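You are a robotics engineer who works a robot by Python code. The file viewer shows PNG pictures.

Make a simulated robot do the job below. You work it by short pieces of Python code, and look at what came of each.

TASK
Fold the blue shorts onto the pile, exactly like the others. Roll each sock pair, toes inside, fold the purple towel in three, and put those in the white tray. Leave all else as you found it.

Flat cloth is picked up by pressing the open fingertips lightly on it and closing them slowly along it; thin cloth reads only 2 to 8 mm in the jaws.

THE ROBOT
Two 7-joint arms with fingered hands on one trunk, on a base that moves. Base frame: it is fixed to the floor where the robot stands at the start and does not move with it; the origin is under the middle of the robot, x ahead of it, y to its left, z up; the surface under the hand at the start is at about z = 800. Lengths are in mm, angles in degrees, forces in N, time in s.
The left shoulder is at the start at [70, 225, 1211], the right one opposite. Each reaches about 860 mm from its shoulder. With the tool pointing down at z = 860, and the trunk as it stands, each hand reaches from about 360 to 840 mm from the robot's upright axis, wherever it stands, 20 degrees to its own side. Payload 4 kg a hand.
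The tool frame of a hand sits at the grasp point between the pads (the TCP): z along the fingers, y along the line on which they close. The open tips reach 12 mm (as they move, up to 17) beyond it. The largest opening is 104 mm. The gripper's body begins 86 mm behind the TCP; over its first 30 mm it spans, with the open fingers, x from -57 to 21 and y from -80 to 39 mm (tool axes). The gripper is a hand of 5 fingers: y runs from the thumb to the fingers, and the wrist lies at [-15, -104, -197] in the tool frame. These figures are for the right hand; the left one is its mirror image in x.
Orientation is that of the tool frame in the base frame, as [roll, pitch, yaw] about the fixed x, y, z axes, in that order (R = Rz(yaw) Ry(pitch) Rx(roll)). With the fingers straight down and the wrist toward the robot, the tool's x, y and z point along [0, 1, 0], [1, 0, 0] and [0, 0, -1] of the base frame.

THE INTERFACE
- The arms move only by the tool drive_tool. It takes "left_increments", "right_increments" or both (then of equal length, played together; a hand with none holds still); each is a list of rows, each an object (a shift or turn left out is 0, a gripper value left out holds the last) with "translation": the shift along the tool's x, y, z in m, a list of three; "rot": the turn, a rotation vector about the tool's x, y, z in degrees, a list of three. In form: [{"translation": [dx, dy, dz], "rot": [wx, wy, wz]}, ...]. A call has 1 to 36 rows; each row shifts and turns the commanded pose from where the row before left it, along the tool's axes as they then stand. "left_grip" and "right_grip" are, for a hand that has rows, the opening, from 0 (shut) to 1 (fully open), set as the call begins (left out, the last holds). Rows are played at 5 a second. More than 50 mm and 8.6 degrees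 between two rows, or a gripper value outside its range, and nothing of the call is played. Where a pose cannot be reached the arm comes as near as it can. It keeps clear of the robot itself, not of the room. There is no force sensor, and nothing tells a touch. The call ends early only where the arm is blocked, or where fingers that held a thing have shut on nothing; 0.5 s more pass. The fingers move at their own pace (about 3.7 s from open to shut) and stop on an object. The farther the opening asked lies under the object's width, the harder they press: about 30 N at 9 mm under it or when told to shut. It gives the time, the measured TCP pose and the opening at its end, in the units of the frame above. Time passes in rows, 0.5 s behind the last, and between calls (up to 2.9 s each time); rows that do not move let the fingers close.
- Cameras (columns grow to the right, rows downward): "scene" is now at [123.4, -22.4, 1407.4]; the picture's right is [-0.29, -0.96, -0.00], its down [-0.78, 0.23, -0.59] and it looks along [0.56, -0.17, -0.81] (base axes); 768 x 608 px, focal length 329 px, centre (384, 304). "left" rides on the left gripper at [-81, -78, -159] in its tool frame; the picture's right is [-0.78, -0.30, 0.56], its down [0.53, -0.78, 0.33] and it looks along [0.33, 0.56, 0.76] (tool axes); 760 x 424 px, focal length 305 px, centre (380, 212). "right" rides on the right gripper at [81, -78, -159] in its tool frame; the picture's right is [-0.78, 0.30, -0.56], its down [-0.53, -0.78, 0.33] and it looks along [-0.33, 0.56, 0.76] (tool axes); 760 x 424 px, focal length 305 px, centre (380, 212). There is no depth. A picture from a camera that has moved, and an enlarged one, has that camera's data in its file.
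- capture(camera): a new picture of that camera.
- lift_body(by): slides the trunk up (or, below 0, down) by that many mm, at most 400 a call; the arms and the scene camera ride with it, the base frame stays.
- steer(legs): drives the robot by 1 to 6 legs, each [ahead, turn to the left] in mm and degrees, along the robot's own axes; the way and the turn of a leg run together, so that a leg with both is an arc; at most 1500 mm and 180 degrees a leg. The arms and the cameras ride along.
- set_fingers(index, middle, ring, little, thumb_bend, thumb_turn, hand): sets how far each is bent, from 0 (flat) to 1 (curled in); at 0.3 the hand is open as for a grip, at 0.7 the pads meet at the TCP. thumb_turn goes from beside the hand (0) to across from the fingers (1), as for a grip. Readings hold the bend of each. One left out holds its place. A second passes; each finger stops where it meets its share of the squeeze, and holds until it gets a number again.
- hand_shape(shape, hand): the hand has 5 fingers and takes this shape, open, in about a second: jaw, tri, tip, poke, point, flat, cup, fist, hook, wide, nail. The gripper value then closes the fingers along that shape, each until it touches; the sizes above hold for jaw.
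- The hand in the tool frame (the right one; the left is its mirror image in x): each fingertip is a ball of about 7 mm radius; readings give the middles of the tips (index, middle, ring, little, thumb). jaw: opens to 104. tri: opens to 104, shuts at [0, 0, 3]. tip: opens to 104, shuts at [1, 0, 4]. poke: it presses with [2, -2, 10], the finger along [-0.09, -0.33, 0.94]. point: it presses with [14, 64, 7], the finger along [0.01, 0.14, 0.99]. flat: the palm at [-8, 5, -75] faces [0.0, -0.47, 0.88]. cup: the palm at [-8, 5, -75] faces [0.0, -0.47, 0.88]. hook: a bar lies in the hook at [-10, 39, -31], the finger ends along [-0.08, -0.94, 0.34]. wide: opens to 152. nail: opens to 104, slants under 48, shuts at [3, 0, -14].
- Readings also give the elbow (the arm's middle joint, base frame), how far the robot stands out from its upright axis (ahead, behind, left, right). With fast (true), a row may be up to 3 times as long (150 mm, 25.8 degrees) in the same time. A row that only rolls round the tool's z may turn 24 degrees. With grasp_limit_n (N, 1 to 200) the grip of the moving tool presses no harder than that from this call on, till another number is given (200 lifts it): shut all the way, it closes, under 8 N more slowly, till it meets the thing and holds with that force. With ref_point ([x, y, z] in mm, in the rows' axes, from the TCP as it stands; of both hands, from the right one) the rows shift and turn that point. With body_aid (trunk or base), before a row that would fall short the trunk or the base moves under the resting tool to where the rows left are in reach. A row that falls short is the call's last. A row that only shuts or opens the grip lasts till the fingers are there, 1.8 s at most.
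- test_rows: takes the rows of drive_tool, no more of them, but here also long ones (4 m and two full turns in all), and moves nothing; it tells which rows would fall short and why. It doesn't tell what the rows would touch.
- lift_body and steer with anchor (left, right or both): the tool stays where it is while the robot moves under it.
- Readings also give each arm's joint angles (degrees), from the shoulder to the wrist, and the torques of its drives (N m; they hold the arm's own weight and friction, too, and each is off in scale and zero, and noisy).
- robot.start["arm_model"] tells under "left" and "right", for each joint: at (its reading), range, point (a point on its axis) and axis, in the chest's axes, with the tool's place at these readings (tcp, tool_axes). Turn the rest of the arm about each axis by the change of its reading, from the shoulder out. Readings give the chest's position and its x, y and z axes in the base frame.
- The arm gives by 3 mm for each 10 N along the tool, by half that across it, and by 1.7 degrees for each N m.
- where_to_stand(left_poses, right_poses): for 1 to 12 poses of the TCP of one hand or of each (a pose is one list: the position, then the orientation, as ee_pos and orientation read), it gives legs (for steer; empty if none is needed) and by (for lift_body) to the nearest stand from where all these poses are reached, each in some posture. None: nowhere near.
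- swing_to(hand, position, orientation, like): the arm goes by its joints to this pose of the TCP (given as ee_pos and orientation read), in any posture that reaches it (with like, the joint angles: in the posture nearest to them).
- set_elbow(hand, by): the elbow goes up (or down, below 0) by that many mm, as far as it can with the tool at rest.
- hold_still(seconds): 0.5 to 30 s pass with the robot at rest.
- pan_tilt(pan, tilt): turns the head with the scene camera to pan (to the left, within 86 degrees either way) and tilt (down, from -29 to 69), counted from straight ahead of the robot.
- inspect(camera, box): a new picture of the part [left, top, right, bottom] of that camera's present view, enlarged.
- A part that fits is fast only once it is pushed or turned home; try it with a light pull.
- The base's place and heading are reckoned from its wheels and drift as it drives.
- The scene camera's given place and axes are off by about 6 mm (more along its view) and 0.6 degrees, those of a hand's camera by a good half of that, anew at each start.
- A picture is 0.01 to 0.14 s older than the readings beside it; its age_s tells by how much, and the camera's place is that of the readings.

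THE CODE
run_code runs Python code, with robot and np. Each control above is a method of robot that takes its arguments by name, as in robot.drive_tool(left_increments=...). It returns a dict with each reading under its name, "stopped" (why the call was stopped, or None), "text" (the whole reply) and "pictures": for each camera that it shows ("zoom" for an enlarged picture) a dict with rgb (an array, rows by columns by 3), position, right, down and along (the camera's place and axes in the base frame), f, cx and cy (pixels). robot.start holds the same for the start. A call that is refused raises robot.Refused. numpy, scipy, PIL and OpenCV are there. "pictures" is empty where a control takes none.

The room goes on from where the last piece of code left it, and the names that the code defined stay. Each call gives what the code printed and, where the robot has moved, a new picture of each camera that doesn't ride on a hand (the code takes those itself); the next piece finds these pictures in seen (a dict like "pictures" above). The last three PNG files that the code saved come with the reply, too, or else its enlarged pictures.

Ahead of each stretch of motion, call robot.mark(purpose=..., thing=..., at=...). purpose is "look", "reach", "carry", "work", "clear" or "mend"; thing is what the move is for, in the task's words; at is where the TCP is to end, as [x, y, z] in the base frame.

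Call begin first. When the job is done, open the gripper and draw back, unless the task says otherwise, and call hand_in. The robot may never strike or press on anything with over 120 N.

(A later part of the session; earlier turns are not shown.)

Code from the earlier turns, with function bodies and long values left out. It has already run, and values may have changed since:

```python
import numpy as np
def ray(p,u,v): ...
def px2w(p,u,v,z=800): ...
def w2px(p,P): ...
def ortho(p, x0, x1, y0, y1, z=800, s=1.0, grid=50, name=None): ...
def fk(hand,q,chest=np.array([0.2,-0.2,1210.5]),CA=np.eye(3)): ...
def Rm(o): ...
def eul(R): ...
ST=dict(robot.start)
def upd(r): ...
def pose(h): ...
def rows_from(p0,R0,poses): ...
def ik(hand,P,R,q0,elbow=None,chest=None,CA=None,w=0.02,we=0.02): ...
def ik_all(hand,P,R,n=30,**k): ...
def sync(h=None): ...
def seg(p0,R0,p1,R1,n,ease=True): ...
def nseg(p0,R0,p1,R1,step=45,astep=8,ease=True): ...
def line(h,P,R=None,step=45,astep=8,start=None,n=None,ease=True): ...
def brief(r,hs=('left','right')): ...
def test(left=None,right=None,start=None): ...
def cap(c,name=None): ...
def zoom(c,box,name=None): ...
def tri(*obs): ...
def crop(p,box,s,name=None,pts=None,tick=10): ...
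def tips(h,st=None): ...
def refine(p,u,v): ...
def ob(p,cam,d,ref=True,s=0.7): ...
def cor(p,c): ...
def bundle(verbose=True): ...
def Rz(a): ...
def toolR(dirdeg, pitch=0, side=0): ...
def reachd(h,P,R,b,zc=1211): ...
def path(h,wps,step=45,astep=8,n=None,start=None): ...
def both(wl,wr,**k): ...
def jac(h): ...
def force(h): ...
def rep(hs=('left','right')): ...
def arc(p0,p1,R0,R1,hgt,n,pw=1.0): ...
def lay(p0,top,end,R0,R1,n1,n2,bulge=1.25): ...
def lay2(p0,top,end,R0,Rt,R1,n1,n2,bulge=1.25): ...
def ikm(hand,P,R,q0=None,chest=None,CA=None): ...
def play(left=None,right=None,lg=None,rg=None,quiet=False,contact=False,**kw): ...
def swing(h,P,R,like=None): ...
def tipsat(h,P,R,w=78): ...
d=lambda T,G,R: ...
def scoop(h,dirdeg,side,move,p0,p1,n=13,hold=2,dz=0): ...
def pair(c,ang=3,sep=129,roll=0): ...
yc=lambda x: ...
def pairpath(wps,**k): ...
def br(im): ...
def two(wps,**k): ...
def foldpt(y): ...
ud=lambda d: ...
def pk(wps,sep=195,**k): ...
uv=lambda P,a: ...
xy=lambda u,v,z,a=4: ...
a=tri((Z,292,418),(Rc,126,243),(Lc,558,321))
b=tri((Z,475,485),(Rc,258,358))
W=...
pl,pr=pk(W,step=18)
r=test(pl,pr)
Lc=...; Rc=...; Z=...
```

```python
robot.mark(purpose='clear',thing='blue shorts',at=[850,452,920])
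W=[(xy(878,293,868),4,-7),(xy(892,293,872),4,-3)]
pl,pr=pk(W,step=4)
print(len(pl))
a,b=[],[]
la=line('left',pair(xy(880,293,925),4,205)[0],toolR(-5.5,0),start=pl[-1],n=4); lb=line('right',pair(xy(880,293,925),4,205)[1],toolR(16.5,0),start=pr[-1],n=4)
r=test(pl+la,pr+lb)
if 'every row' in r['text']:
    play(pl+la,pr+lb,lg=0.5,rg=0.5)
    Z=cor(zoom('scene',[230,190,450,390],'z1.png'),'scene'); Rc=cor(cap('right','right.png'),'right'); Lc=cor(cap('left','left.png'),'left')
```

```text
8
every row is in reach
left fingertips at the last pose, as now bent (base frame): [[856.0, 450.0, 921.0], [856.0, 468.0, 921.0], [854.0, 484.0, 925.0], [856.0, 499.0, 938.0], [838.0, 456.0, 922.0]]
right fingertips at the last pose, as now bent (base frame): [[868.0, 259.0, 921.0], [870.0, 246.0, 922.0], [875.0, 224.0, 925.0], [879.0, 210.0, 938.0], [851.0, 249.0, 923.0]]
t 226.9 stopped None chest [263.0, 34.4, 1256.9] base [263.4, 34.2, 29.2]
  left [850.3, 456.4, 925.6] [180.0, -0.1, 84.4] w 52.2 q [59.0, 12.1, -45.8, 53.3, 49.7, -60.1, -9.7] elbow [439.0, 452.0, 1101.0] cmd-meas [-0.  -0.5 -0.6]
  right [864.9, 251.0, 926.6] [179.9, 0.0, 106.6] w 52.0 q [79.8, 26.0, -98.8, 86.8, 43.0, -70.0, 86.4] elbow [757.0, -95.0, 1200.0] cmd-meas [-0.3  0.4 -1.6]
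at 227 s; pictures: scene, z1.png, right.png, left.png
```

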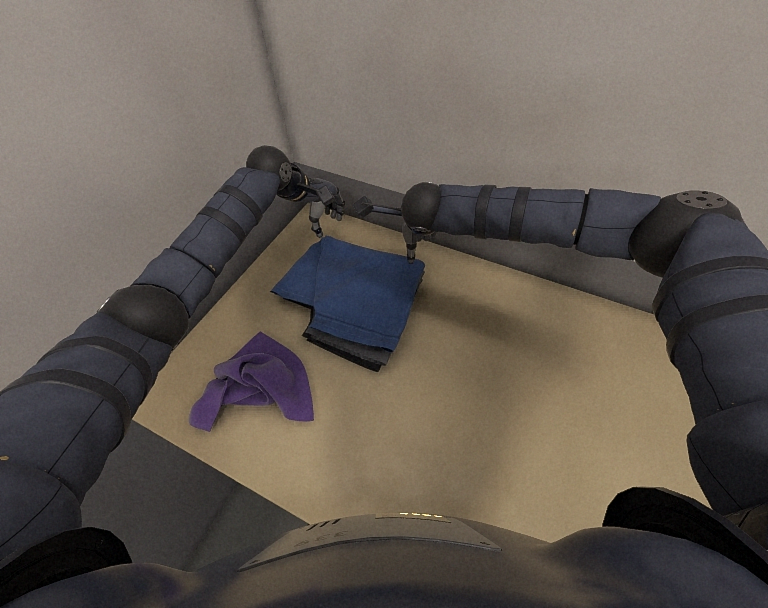

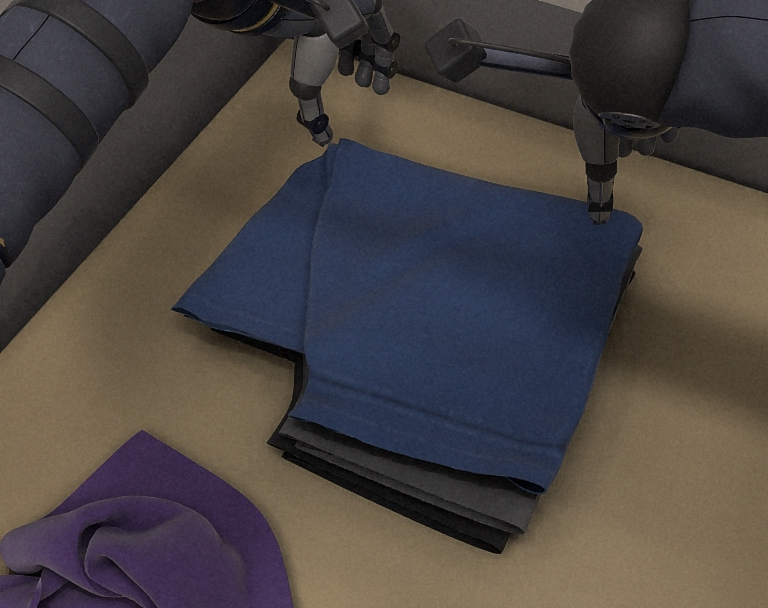

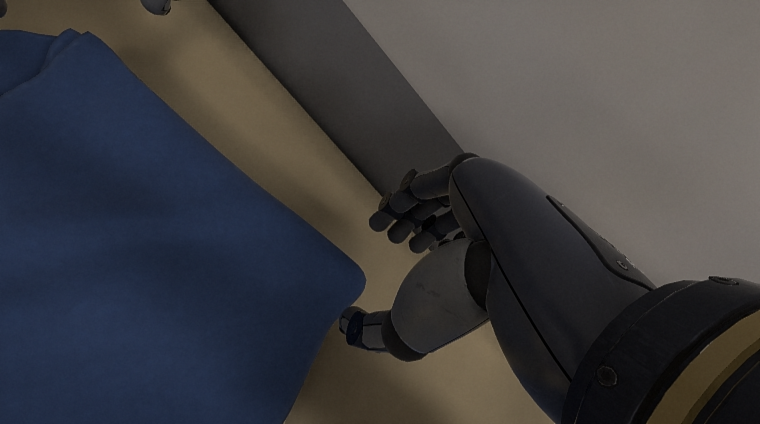

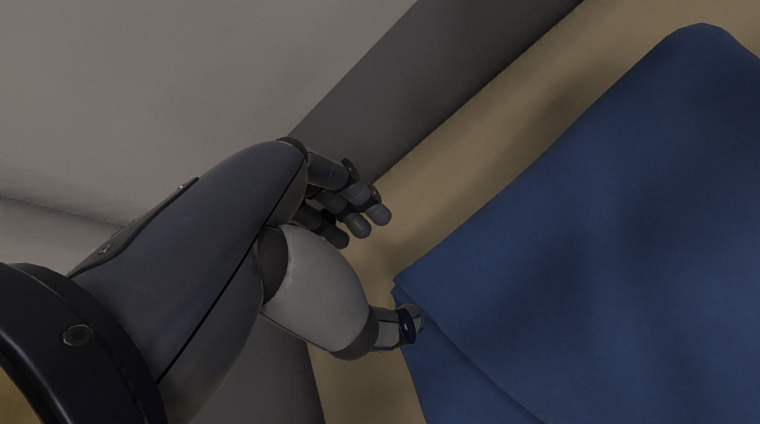

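```python
a=tri((Z,343,139),(Rc,88,31),(Lc,393,279));b=tri((Z,636,218),(Rc,363,272),(Lc,703,24))
print(a,b,uv(a[0],4),uv(b[0],4))
ZT=cor(zoom('scene',[175,320,330,442],'z1.png'),'scene')
ortho(ZT,320,620,260,600,z=808,s=3,grid=20,name='o.png');
```

```text
(array([866.1, 483.6, 867.3]), np.float64(1.0)) (array([886.7, 231.6, 869.5]), np.float64(5.5)) (np.float64(897.7), np.float64(422.0)) (np.float64(900.7), np.float64(169.2))
at 227 s; pictures: z1.png, o.png
```

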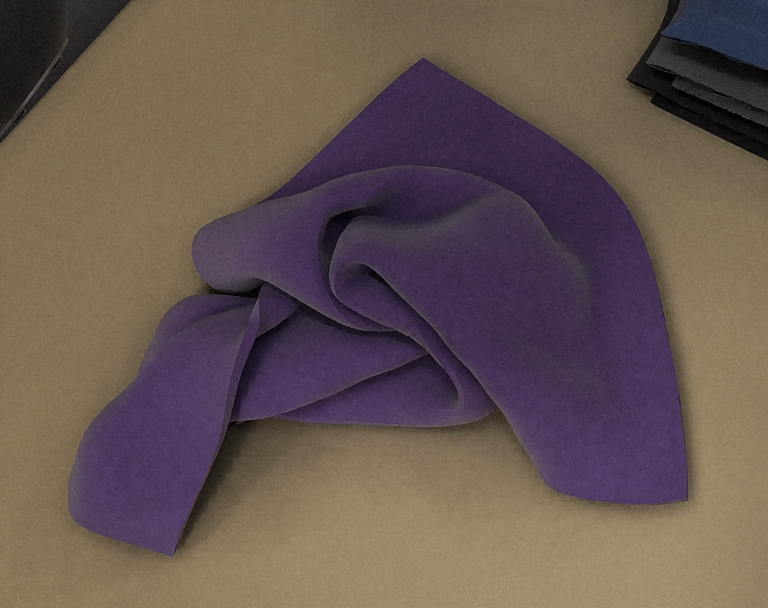

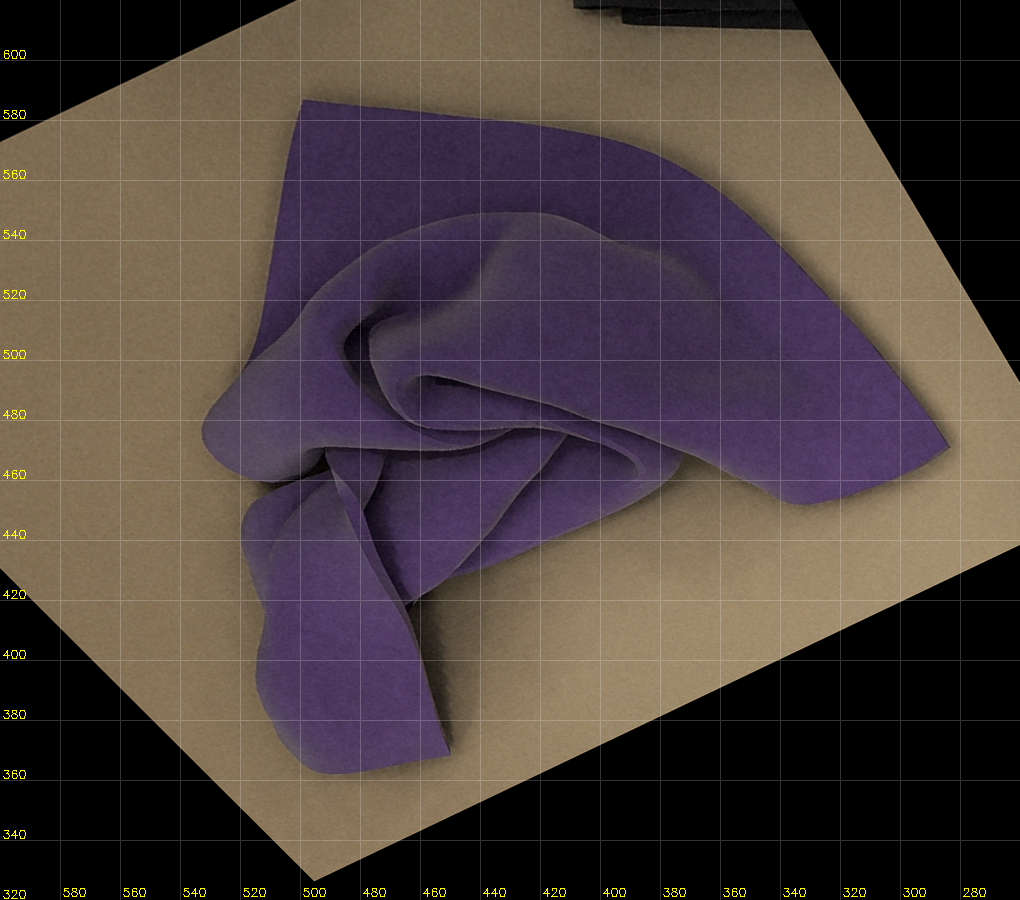

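```python
robot.mark(purpose='reach',thing='purple towel',at=[570,490,813])
r=upd(robot.steer(legs=[[-80,15]])); sync(); brief(r); print(r['stands out'])
S6=cor(cap('scene'),'scene')
```

```text
t 228.8 stopped None chest [196.8, -12.5, 1256.9] base [195.1, -11.4, 43.8]
  left [658.1, 543.8, 925.1] [-179.9, -0.1, 99.0] w 52.2 q [59.0, 12.1, -45.8, 53.4, 49.6, -60.2, -9.6] elbow [261.0, 436.0, 1101.0] cmd-meas [0. 0. 0.]
  right [724.0, 349.0, 926.1] [179.9, 0.1, 121.3] w 52.0 q [79.7, 26.0, -98.7, 86.8, 42.9, -70.1, 86.3] elbow [707.0, -13.0, 1199.0] cmd-meas [0. 0. 0.]
[790.0, 270.0, 360.0, 420.0]
at 229 s; pictures: scene
```

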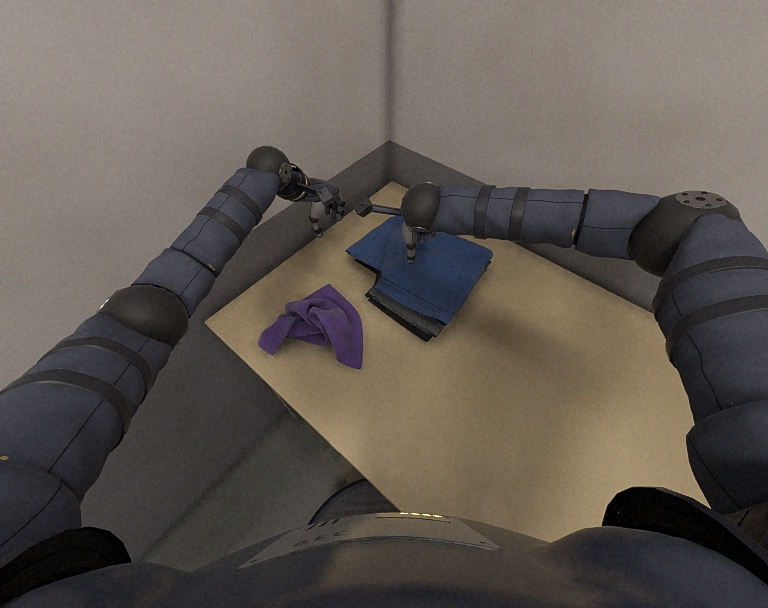

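```python
ZT2=cor(zoom('scene',[245,270,385,380],'z1.png'),'scene')
ortho(ZT2,330,680,240,600,z=805,s=2.8,grid=20,name='o.png');
for d in (0,15,30):
    print('L',d,ikm('left',np.array([585,482,812.]),toolR(d)))
for d in (100,115,130):
    print('R',d,ikm('right',np.array([485,300,812.]),toolR(d)))
```

```text
L 0 (array([ 41.5,  20.6, -48.6,  69.5,  50.7, -52.7, -14.3]), np.float64(0.0), array([ 179.5,  423.1, 1030.4]), 44)
L 15 (array([ 38. ,  19.2, -46.3,  74.4,  34.1, -54.9,   7.5]), np.float64(0.0), array([ 175.5,  409.1, 1015.9]), 42)
L 30 (array([ 34.8,  15.7, -43.1,  76.9,  18.6, -60.5,  25.4]), np.float64(0.0), array([ 181.2,  388.5, 1001.3]), 39)
R 100 (array([  73.3,   23.4, -117. ,  103.9,   29.2,  -36.1,   58.1]), np.float64(0.0), array([ 694.4,   -7.4, 1158.9]), 30)
R 115 (array([  74.7,   23.7, -117.1,   99.9,   48.4,  -26.1,   28.9]), np.float64(0.0), array([ 696.9,   -7.5, 1166.3]), 30)
R 130 (array([  66. ,   25.8, -103.8,   94.7,   76.2,  -32.9,  -17.7]), np.float64(0.0), array([ 690.2,  -27.7, 1128.4]), 43)
at 229 s; pictures: z1.png, o.png
```

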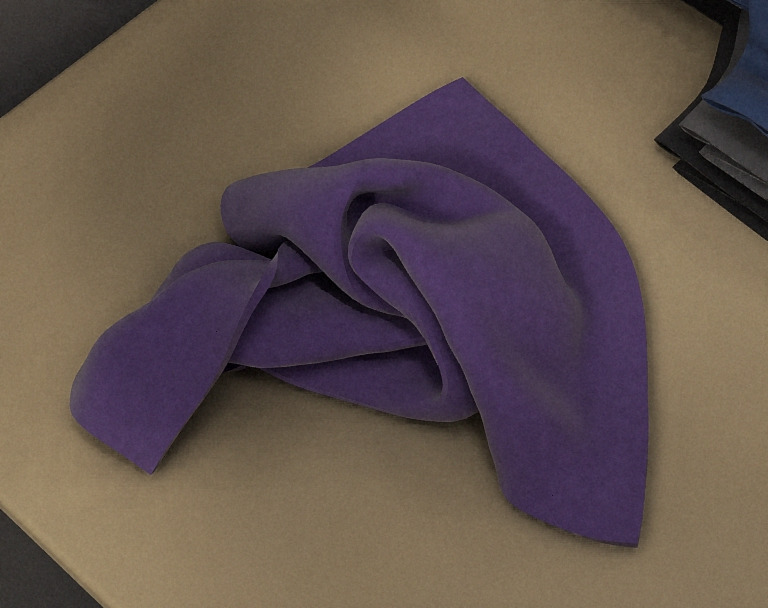

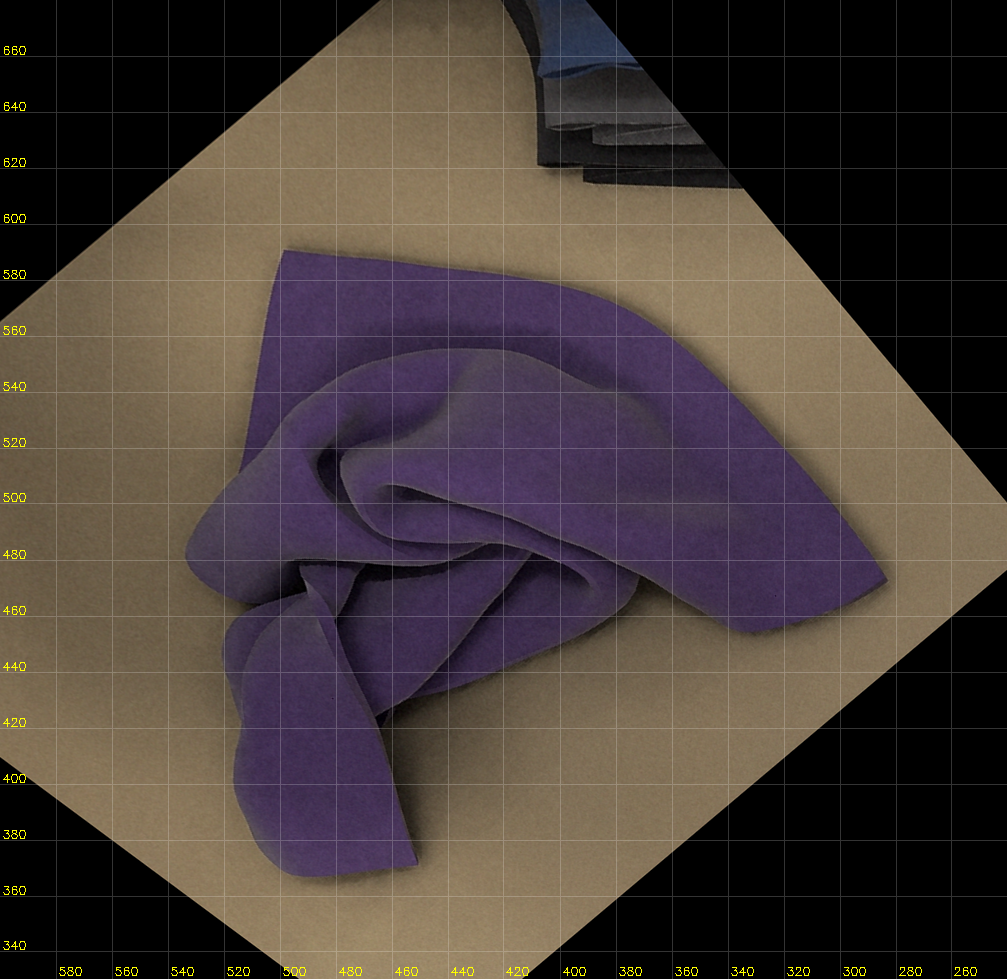

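```python
GL=np.array([584,481,810.]);GR=np.array([489.5,305.5,810.]);RL_=toolR(2,-1.5);RR_=toolR(120,3.2)
pl,pr=both([(GL+[10,10,75],RL_),(GL+[0,0,22],RL_)],[(GR+[60,5,105],toolR(95,2)),(GR+[0,0,60],RR_),(GR+[0,0,22],RR_)],step=40)
r=test(pl,pr)
if 'every row' in r['text']:
    play(pl,pr)
    Rc=cor(zoom('right',[230,110,500,400],'right.png'),'right'); Lc=cor(zoom('left',[260,110,530,400],'left.png'),'left')
```

```text
every row is in reach
left fingertips at the last pose, as now bent (base frame): [[617.0, 476.0, 827.0], [617.0, 493.0, 827.0], [616.0, 510.0, 830.0], [617.0, 524.0, 843.0], [550.0, 480.0, 830.0]]
right fingertips at the last pose, as now bent (base frame): [[467.0, 331.0, 830.0], [482.0, 340.0, 830.0], [496.0, 347.0, 834.0], [509.0, 356.0, 846.0], [506.0, 276.0, 827.0]]
t 232.4 stopped None chest [196.4, -12.6, 1256.1] base [195.1, -11.4, 43.8]
  left [583.8, 480.6, 831.6] [-178.6, 0.0, 92.1] w 52.2 q [42.3, 20.9, -47.8, 72.9, 47.8, -57.2, -9.0] elbow [180.0, 426.0, 1033.0] cmd-meas [0.2 0.4 0.4]
  right [489.3, 305.2, 832.0] [176.9, 0.2, -150.1] w 52.0 q [80.9, 23.5, -122.0, 100.3, 55.7, -18.1, 22.4] elbow [702.0, -2.0, 1197.0] cmd-meas [0.2 0.3 0. ]
at 232 s; pictures: scene, right.png, left.png
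```

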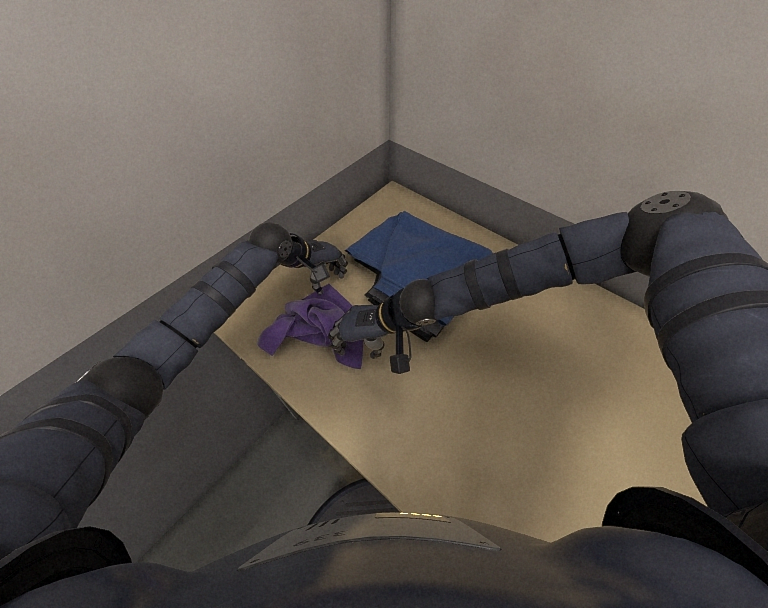

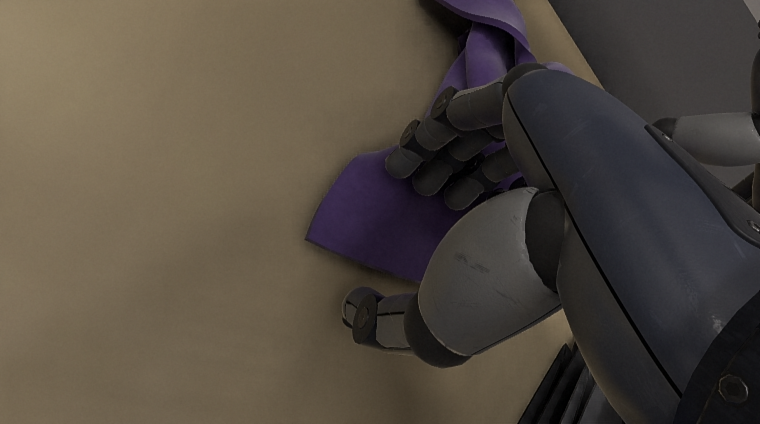

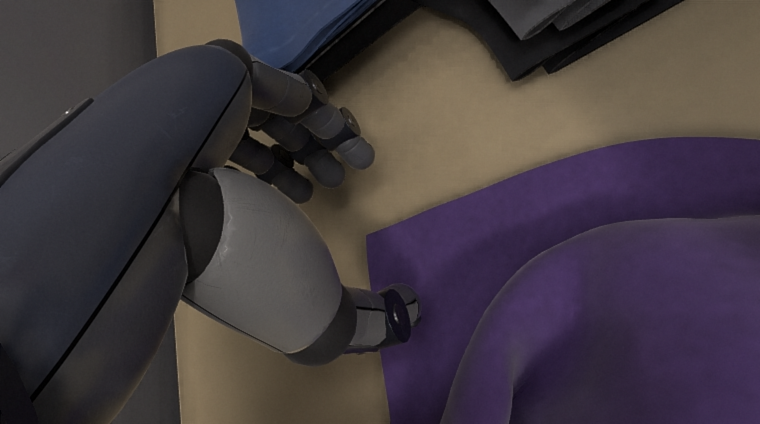

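```python
A_=tri((Lc,366,236),(ZT2,464,77));B_=tri((Rc,305,238),(ZT2,638,546)); print(A_,B_,px2w(Lc,366,236,805),px2w(Rc,305,238,805))
dA=px2w(Lc,366,236,805)-[590,498,805]; dB=px2w(Rc,305,238,805)-[473,283,805]
if np.abs(dA).max()<10 and np.abs(dB).max()<10:
    GL=GL+dA*0.7;GR=GR+dB*0.7
    T0={h:np.array(ST[h+'_joint torques']) for h in('left','right')}
    pl,pr=both([(GL,RL_)],[(GR,RR_)],step=12)
    play(pl,pr,quiet=True,contact=True); rep()
    robot.mark(purpose='work',thing='purple towel',at=[562,480,812])
    play(scoop('left',2,0,-21,-1.5,-4,n=9),scoop('right',120,0,21,3.2,5,n=9),lg=0,rg=0,quiet=True,contact=True); rep()
    Rc=cor(zoom('right',[230,110,500,400],'right.png'),'right'); Lc=cor(zoom('left',[260,110,530,400],'left.png'),'left')
```

```text
(array([588.5, 494.6, 810.5]), np.float64(0.1)) (array([472.9, 282.7, 805.4]), np.float64(0.3)) [590.7 497.5 805. ] [472.8 282.7 805. ]
left z [584.4, 480.1, 812.9] d [-0.1 -0.5  2.9] F [-1.8 -0.2  5.2] w 52.8 tips [[-6.0, 32.8, 4.2], [11.0, 34.3, 2.7], [0.3, -35.4, 3.2]]
right z [488.4, 305.3, 813.9] d [-0.9  0.   3.9] F [ 1.7 -3.2  9.3] w 52.0 tips [[6.0, 33.3, 3.7], [-11.5, 32.7, 4.0], [-0.1, -33.8, 3.5]]
left z [563.9, 479.2, 813.0] d [ 0.4 -0.7  3. ] F [2.8 0.  4.3] w 0.0 tips [[-5.9, 3.1, 3.8], [10.5, 3.0, 4.0], [0.5, -11.1, 3.3]]
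right z [477.6, 322.6, 814.5] d [-1.2 -0.9  4.5] F [ 0.7 -3.2  9. ] w 0.0 tips [[4.9, 2.8, 4.2], [-10.8, 0.6, 4.4], [-1.5, -13.0, 3.5]]
at 236 s; pictures: scene, right.png, left.png
```

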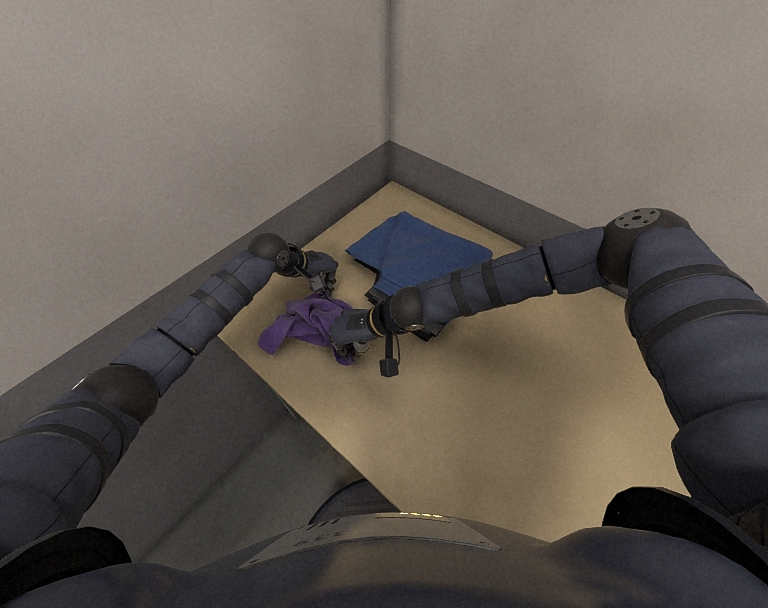

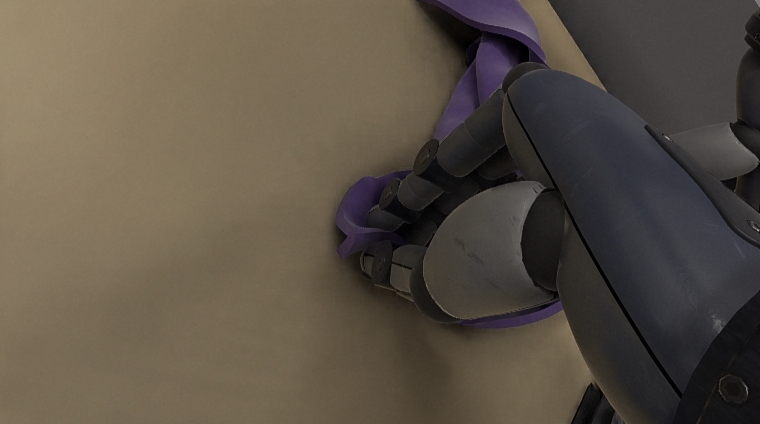

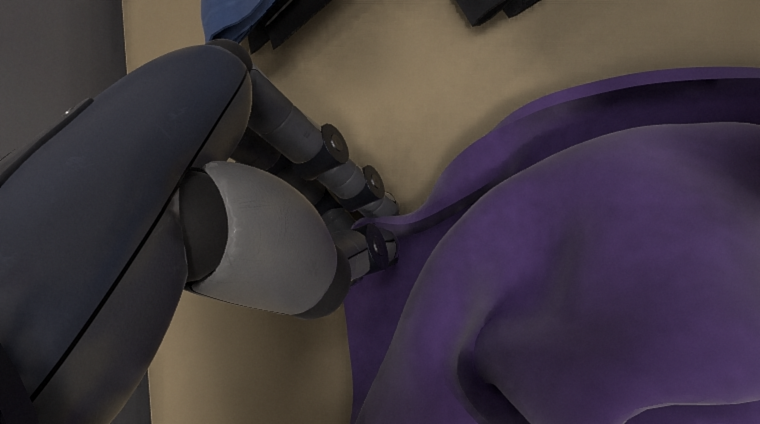

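```python
robot.mark(purpose='carry',thing='purple towel',at=[560,470,1200])
pl,pr=both([([566,484,850],toolR(2,-2)),([570,488,1000],toolR(8,8)),([548,470,1160],toolR(20,18))],[([475,318,850],toolR(120,5)),([472,300,1000],toolR(125,10)),([500,262,1160],toolR(130,15))],step=35)
r=test(pl,pr)
if 'every row' in r['text']:
    play(pl,pr)
    Rc=cor(cap('right','right.png'),'right'); Lc=cor(cap('left','left.png'),'left')
```

```text
every row is in reach
left fingertips at the last pose, as now bent (base frame): [[555.0, 465.0, 1157.0], [546.0, 482.0, 1157.0], [538.0, 496.0, 1160.0], [530.0, 509.0, 1172.0], [539.0, 467.0, 1154.0]]
right fingertips at the last pose, as now bent (base frame): [[494.0, 259.0, 1157.0], [506.0, 269.0, 1157.0], [521.0, 278.0, 1160.0], [534.0, 288.0, 1172.0], [506.0, 254.0, 1154.0]]
t 239.7 stopped None chest [196.4, -13.0, 1256.8] base [195.1, -11.4, 43.8]
  left [547.1, 466.7, 1161.5] [161.9, 0.0, 110.0] w 0.0 q [56.2, 29.8, -34.0, 114.4, 41.2, -86.0, 27.5] elbow [168.0, 484.0, 1108.0] cmd-meas [ 0.9  3.3 -1.5]
  right [500.3, 261.4, 1161.4] [164.8, 0.2, -139.5] w 0.0 q [108.7, 46.8, -98.9, 119.5, 122.9, -38.3, -25.1] elbow [724.0, -134.0, 1331.0] cmd-meas [-0.3  0.6 -1.4]
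at 240 s; pictures: scene, right.png, left.png
```

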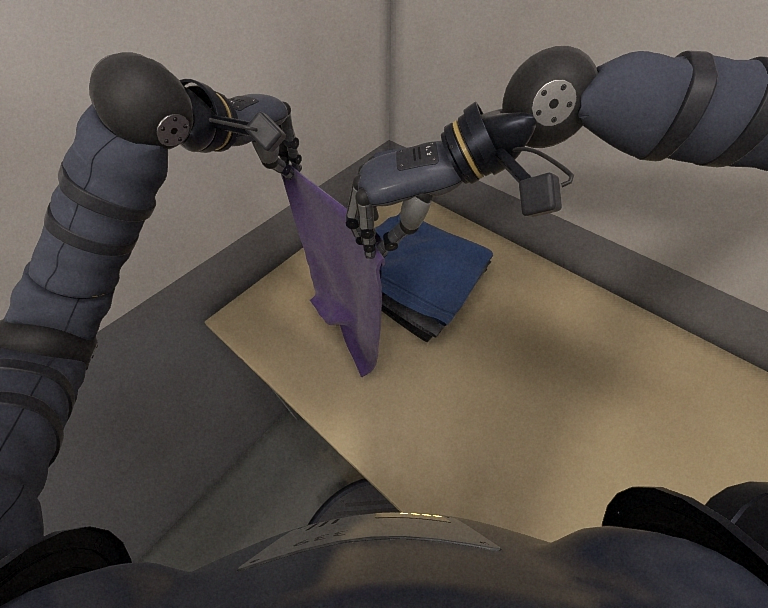

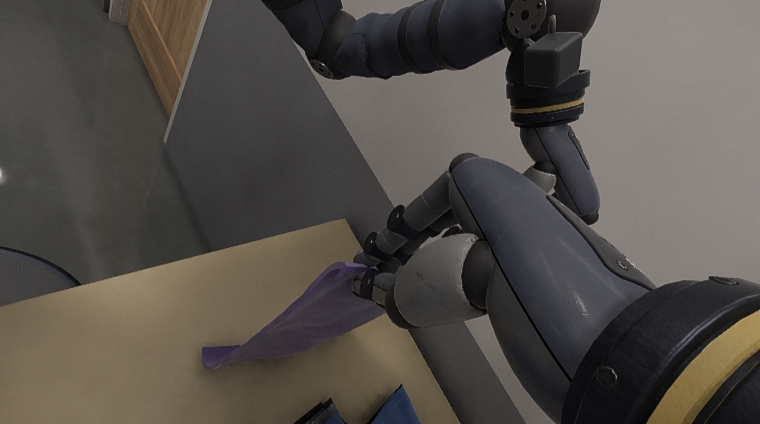

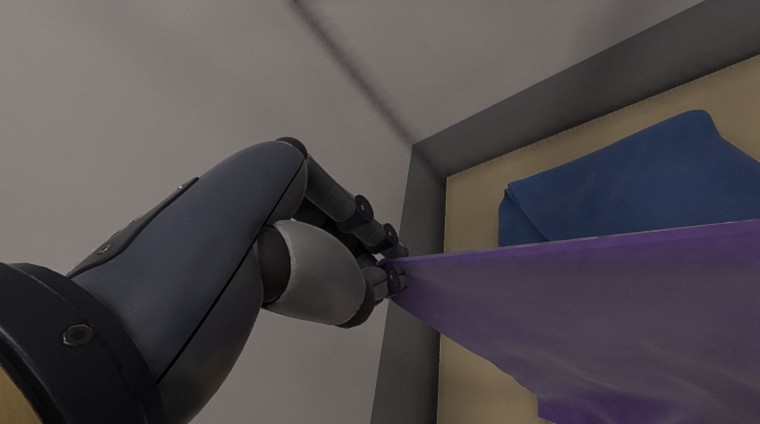

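```python
Z=cor(zoom('scene',[250,150,450,400],'z1.png'),'scene'); Zr=cor(zoom('right',[180,230,420,400],'z2.png'),'right')
```

```text
at 242 s; pictures: z1.png, z2.png
```

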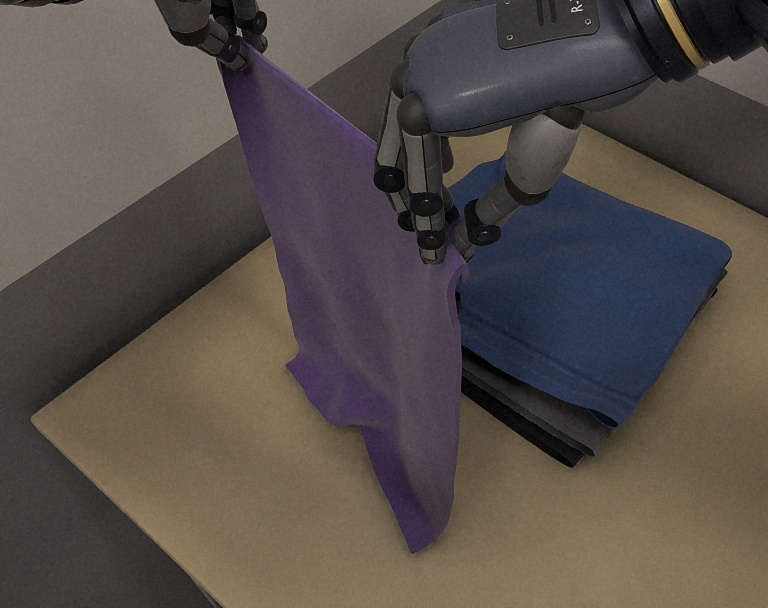

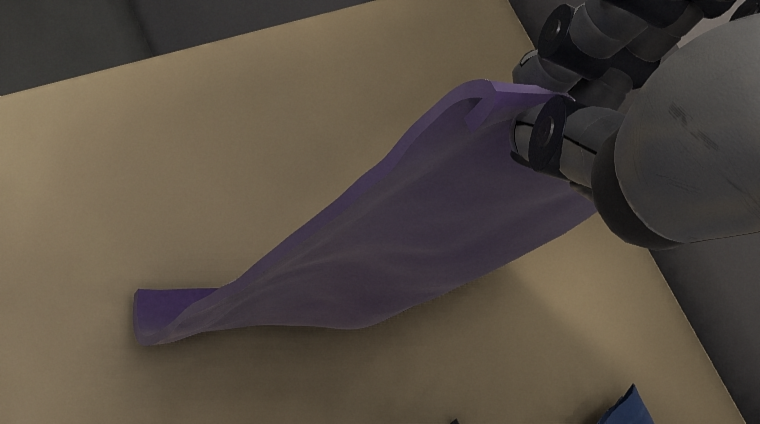

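```python
print(px2w(Z,286,365,803),px2w(Z,412,552,803))
def rel2w(x,y,z,b=None):
    b=b or ST['robot x, y, heading']; return np.array([b[0],b[1],0])+Rz(b[2])@np.array([x,y,z],float)
def w2rel(P,b=None):
    b=b or ST['robot x, y, heading']; return Rz(-b[2])@(np.array(P,float)-np.array([b[0],b[1],0]))
hd=lambda: ST['robot x, y, heading'][2]
r=upd(robot.lift_body(by=115)); sync(); brief(r)
def twl(wps,sep=204,dl=-15,dr=115,**k):
    wl=[];wr=[]
    for x,z,pl_,sr in wps:
        wl.append((rel2w(x,sep/2,z),toolR(hd()+dl,pl_))); wr.append((rel2w(x,-sep/2,z),toolR(hd()+dr,10,sr)))
    return both(wl,wr,**k)
def keep(pl,pr,sep):
    a=[];b=[]
    for (P,R),(Q,S) in zip(pl,pr):
        c=(P+Q)/2;u=(P-Q)/np.linalg.norm(P-Q); a.append((c+u*sep/2,R)); b.append((c-u*sep/2,S))
    return a,b
pl,pr=keep(*twl([(440,1280,10,0)],step=22,astep=5),204)
r=test(pl,pr); print(ikm('right',*pr[-1]),ikm('left',*pl[-1]))
```

```text
[525.  500.2 803. ] [460.8 271.4 803. ]
t 243.8 stopped None chest [196.6, -12.6, 1371.9] base [195.1, -11.4, 43.8]
  left [547.8, 466.9, 1275.6] [162.0, 0.1, 110.0] w 0.0 q [56.4, 30.0, -34.4, 114.3, 41.3, -85.7, 27.7] elbow [167.0, 484.0, 1224.0] cmd-meas [0. 0. 0.]
  right [500.2, 261.5, 1275.5] [164.8, 0.2, -139.5] w 0.0 q [109.7, 46.6, -100.3, 119.6, 123.8, -37.6, -26.0] elbow [723.0, -134.0, 1450.0] cmd-meas [0. 0. 0.]
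every row is in reach
left fingertips at the last pose, as now bent (base frame): [[449.0, 365.0, 1275.0], [437.0, 381.0, 1276.0], [428.0, 394.0, 1279.0], [420.0, 406.0, 1291.0], [434.0, 365.0, 1275.0]]
right fingertips at the last pose, as now bent (base frame): [[579.0, 213.0, 1276.0], [585.0, 228.0, 1276.0], [593.0, 243.0, 1280.0], [599.0, 258.0, 1292.0], [592.0, 215.0, 1275.0]]
(array([ 91.9,  45.3, -77.8,  98. , 134.3, -79.7, -60.9]), np.float64(0.0), array([ 732.4, -117.7, 1384.3]), 30) (array([ 97.6,  49. , -77.6, 138.6,  61.6, -85.8,  74.9]), np.float64(0.0), array([  94.5,  527.5, 1406.8]), 5)
at 244 s; pictures: scene
```

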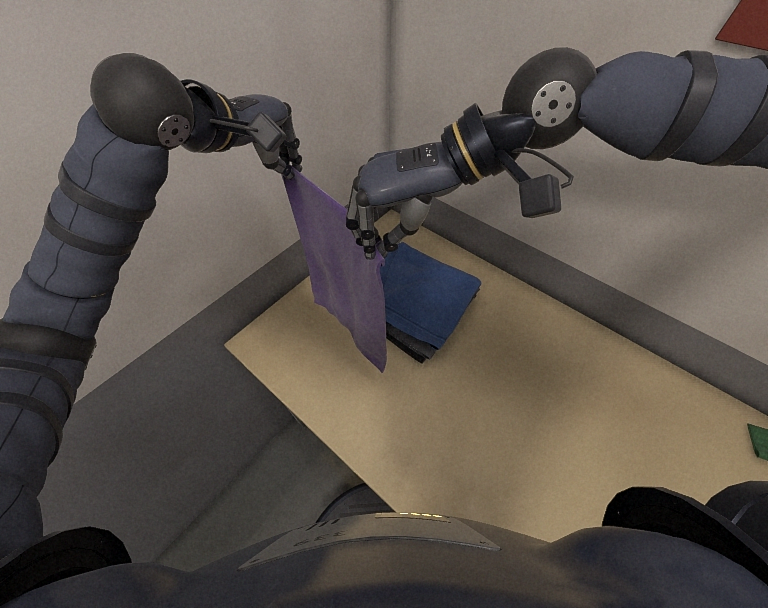

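```python
robot.mark(purpose='carry',thing='purple towel',at=[500,-170,1220])
play(pl,pr)
Z=cor(zoom('scene',[250,150,520,440],'z1.png'),'scene')
r=upd(robot.steer(legs=[[0,45],[-410,0],[0,-49]])); sync(); brief(r); print(r['stands out'],[l for l in r['text'].split('\n') if l.split(':')[0] not in r])
```

```text
t 246.2 stopped None chest [196.4, -12.9, 1372.8] base [195.1, -11.4, 43.8]
  left [443.3, 367.8, 1280.1] [169.5, 0.2, 119.0] w 0.0 q [65.5, 35.5, -43.2, 138.6, 50.0, -109.0, 58.9] elbow [154.0, 507.0, 1271.0] cmd-meas [-1.2 -1.  -0.1]
  right [579.8, 218.7, 1281.0] [169.3, -0.3, -111.0] w 0.0 q [101.2, 46.0, -90.8, 98.3, 141.9, -74.7, -66.3] elbow [729.0, -125.0, 1420.0] cmd-meas [ 3.5  0.8 -1. ]
t 253.6 stopped None chest [181.7, -430.2, 1372.7] base [184.6, -436.2, 39.3]
  left [455.9, -68.2, 1279.7] [169.5, 0.1, 114.7] w 0.0 q [65.4, 35.8, -43.1, 138.7, 50.0, -109.0, 58.7] elbow [178.0, 91.0, 1271.0] cmd-meas [0. 0. 0.]
  right [583.1, -229.3, 1281.3] [169.5, -0.2, -115.4] w 0.0 q [101.2, 46.1, -90.6, 98.2, 141.6, -75.0, -66.3] elbow [705.0, -584.0, 1420.0] cmd-meas [0. 0. 0.]
[570.0, 270.0, 480.0, 520.0] []
at 254 s; pictures: scene, z1.png
```

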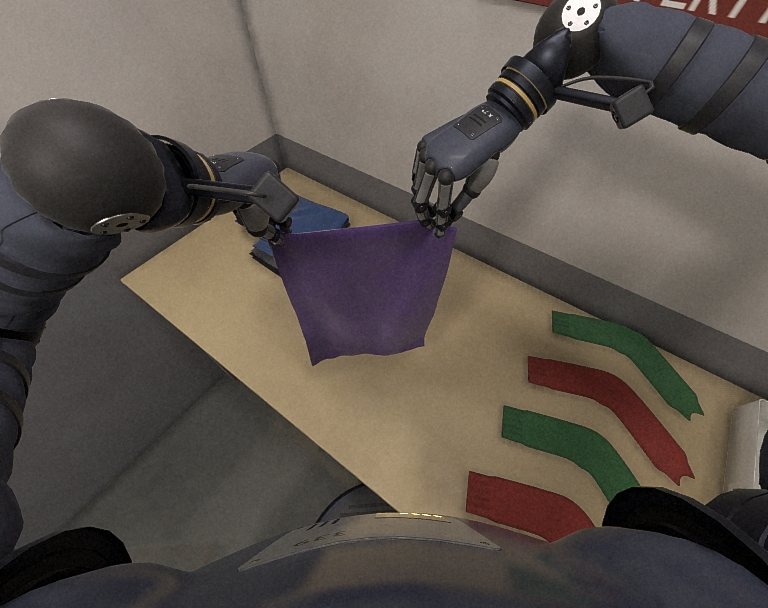

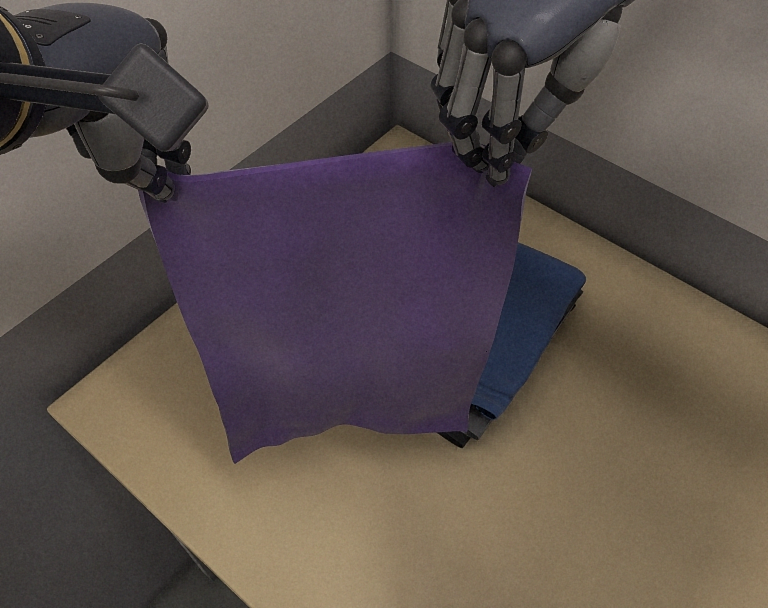

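```python
S7=cor(cap('scene'),'scene'); Rc=cor(cap('right','right.png'),'right'); Lc=cor(cap('left','left.png'),'left')
ortho(S7,300,1100,-900,400,z=805,s=1.0,name='o.png');
```

```text
at 257 s; pictures: right.png, left.png, o.png
```

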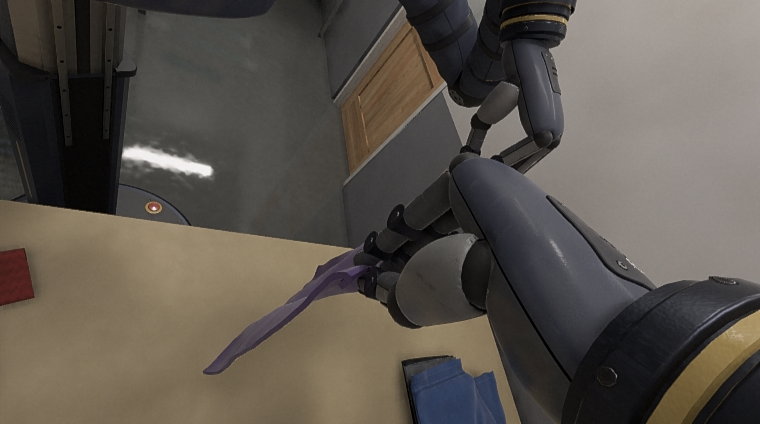

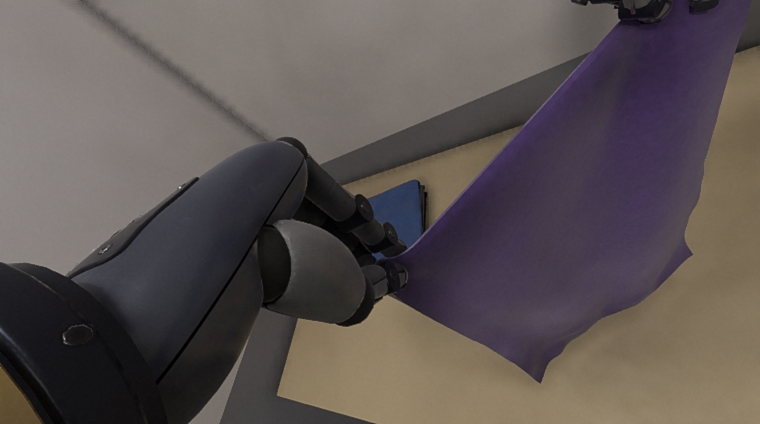

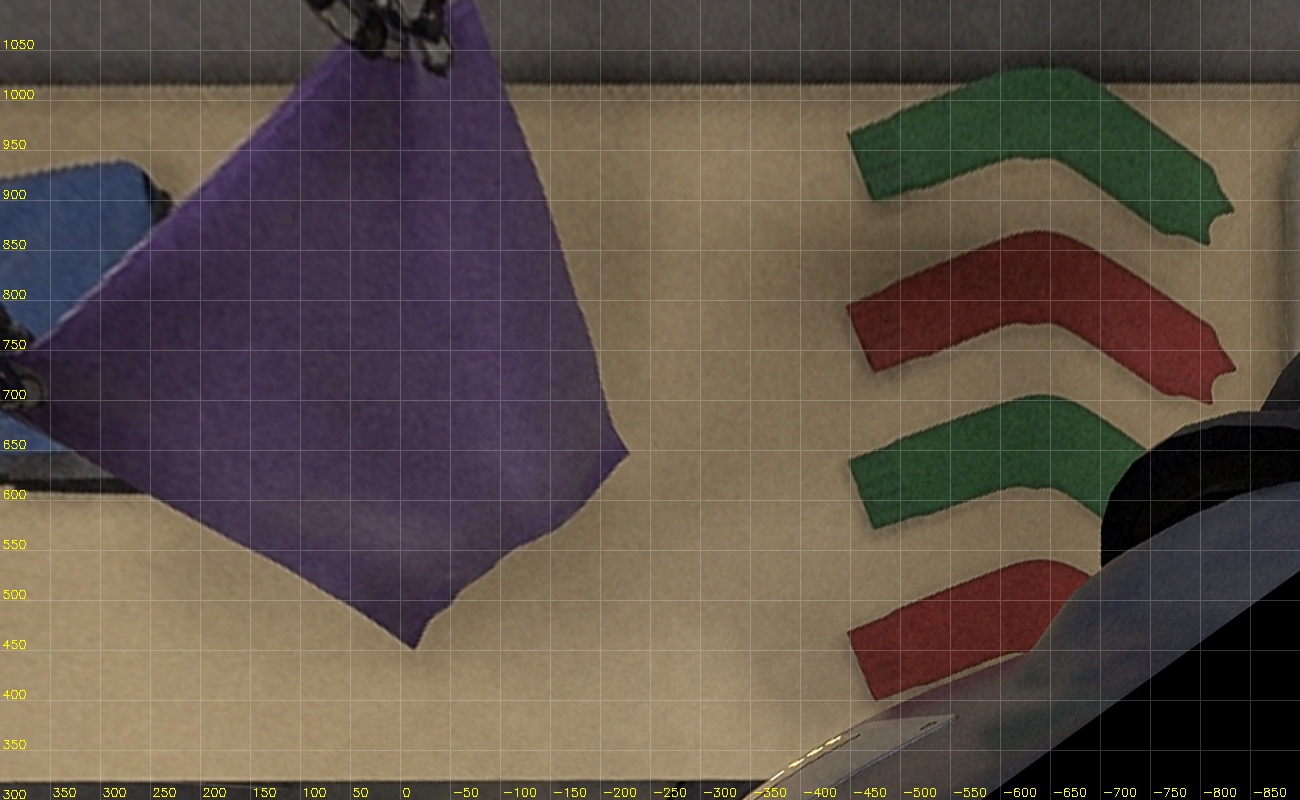

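```python
Z=cor(zoom('scene',[260,200,470,380],'z1.png'),'scene'); Zl=cor(zoom('left',[480,200,740,400],'z2.png'),'left')
def refz(p,u,v):
    return u,v
def toz(pz,p,u,v):
    return w2px(pz,px2w(p,u,v,850))
a=tri((S7,*refine(S7,313,365)),(Lc,*refine(Lc,540,382)));b=tri((S7,*refine(S7,424,345)),(Lc,*refine(Lc,692,254)))
print(a,b,w2rel(a[0]),w2rel(b[0]),np.linalg.norm(a[0]-b[0]))
print(w2rel(pose('left')[0]),w2rel(pose('right')[0]))
```

```text
(array([425.5, -64.3, 916.5]), np.float64(0.1)) (array([ 574.3, -244.5,  973. ]), np.float64(5.6)) [422.  135.2 916.5] [423.  -98.5 973. ] 240.4387044005872
[ 443.   112.9 1279.7] [ 439.4  -92.3 1281.3]
at 257 s; pictures: z1.png, z2.png
```

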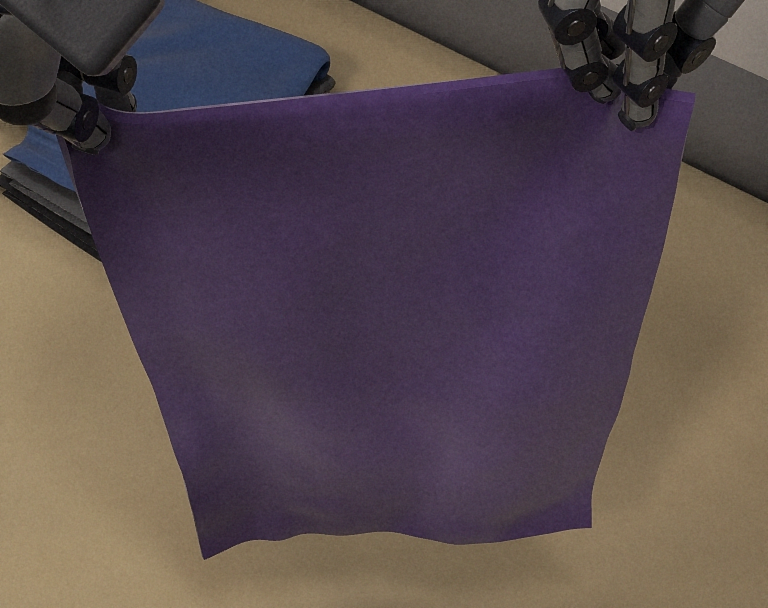

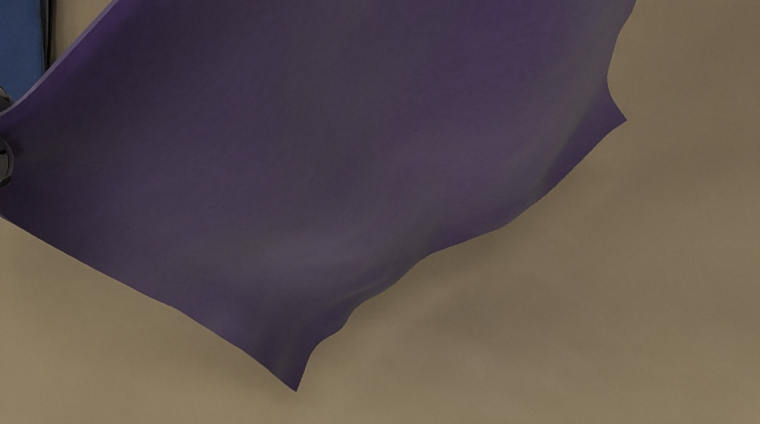

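```python
robot.mark(purpose='carry',thing='purple towel',at=rel2w(690,112,905).tolist())
def twl(wps,sep=203,yc=10,dl=-15,dr=115,**k):
    wl=[];wr=[]
    for x,z,pl_,sr in wps:
        wl.append((rel2w(x,yc+sep/2,z),toolR(hd()+dl,pl_))); wr.append((rel2w(x,yc-sep/2,z),toolR(hd()+dr,10,sr)))
    return both(wl,wr,**k)
r=upd(robot.lift_body(by=-108)); sync()
pl,pr=twl([(452,1140,10,0),(560,1040,10,-5),(700,908,10,-10)],step=26)
r=test(pl,pr); print(ikm('right',*pr[-1]))
```

```text
right hand would fall short: row 15, 16, 17, 18, 19 (row 15: the arm is stretched; short by 7.0 mm and 0.0 degrees; no clear posture reaches the last pose from here; it does with the base 100.0 mm ahead and 0.0 to the left and the trunk moved by -150.0; it does with the tool turned by [9.0, -28.0, -7.0] degrees about the base axes; with body_aid the robot looks for a place from which the rows are in reach)
left fingertips at the last pose, as now bent (base frame): [[662.0, 90.0, 903.0], [650.0, 106.0, 903.0], [643.0, 120.0, 907.0], [635.0, 133.0, 919.0], [648.0, 91.0, 902.0]]
right fingertips at the last pose, as now bent (base frame): [[782.0, -68.0, 903.0], [789.0, -50.0, 905.0], [804.0, -43.0, 913.0], [806.0, -29.0, 927.0], [796.0, -66.0, 903.0]]
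(array([  74.4,    3.6,  -84.2,    7.2,  129.9,  -81.3, -122.6]), np.float64(27.3), array([ 625.5, -359.7, 1177.9]), 5)
at 259 s; pictures: scene
```

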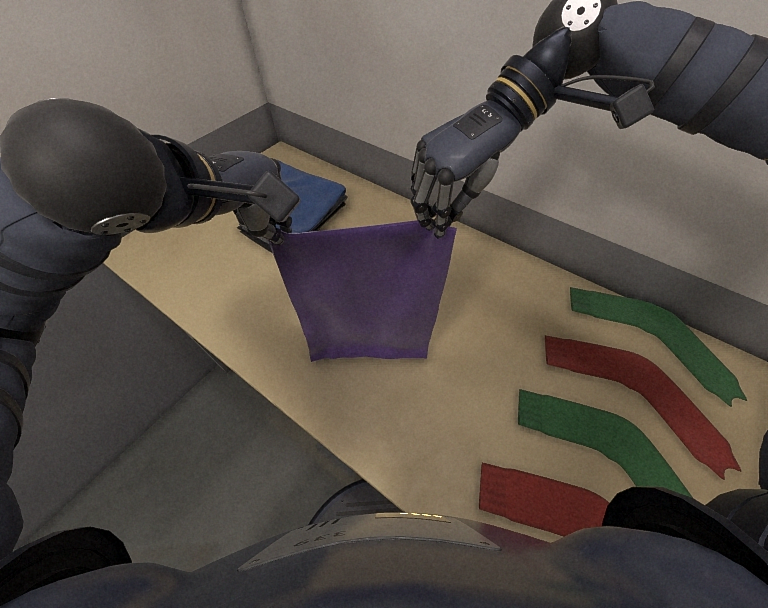

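```python
def twl(wps,sep=203,yc=10,dl=-15,**k):
    wl=[];wr=[]
    for x,z,pl_,dr,pr_,sr in wps:
        wl.append((rel2w(x,yc+sep/2,z),toolR(hd()+dl,pl_))); wr.append((rel2w(x,yc-sep/2,z),toolR(hd()+dr,pr_,sr)))
    return both(wl,wr,**k)
pl,pr=twl([(452,1140,10,115,10,0),(560,1040,10,110,5,-10),(700,908,10,102,0,-24)],step=26)
r=test(pl,pr); print(ikm('right',*pr[-1]))
if 'every row' in r['text']:
    play(pl,pr)
    Z=cor(zoom('scene',[250,170,500,400],'z1.png'),'scene'); Lc=cor(cap('left','left.png'),'left'); Rc=cor(cap('right','right.png'),'right')
```

```text
every row is in reach
left fingertips at the last pose, as now bent (base frame): [[662.0, 90.0, 903.0], [650.0, 106.0, 903.0], [643.0, 120.0, 907.0], [635.0, 133.0, 919.0], [648.0, 91.0, 902.0]]
right fingertips at the last pose, as now bent (base frame): [[783.0, -66.0, 901.0], [793.0, -51.0, 908.0], [806.0, -49.0, 920.0], [807.0, -36.0, 936.0], [796.0, -68.0, 905.0]]
(array([  75.2,   19.3,  -94. ,   42.6,  129. ,  -50.9, -106.8]), np.float64(0.0), array([ 673. , -436.6, 1182.4]), 35)
t 265.3 stopped None chest [182.2, -430.7, 1264.7] base [184.6, -436.2, 39.4]
  left [655.4, 92.2, 907.4] [170.0, 0.0, 114.2] w 0.0 q [52.3, 23.7, -58.7, 74.0, 30.1, -50.4, 33.0] elbow [213.0, 37.0, 1084.0] cmd-meas [-0.7  2.1  0.6]
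  right [783.8, -62.5, 906.4] [179.9, 23.7, -128.4] w 0.0 q [73.6, 19.1, -89.6, 42.0, 124.8, -52.7, -105.9] elbow [671.0, -437.0, 1175.0] cmd-meas [-0.2 -0.1  1.6]
at 266 s; pictures: scene, z1.png, left.png, right.png
```

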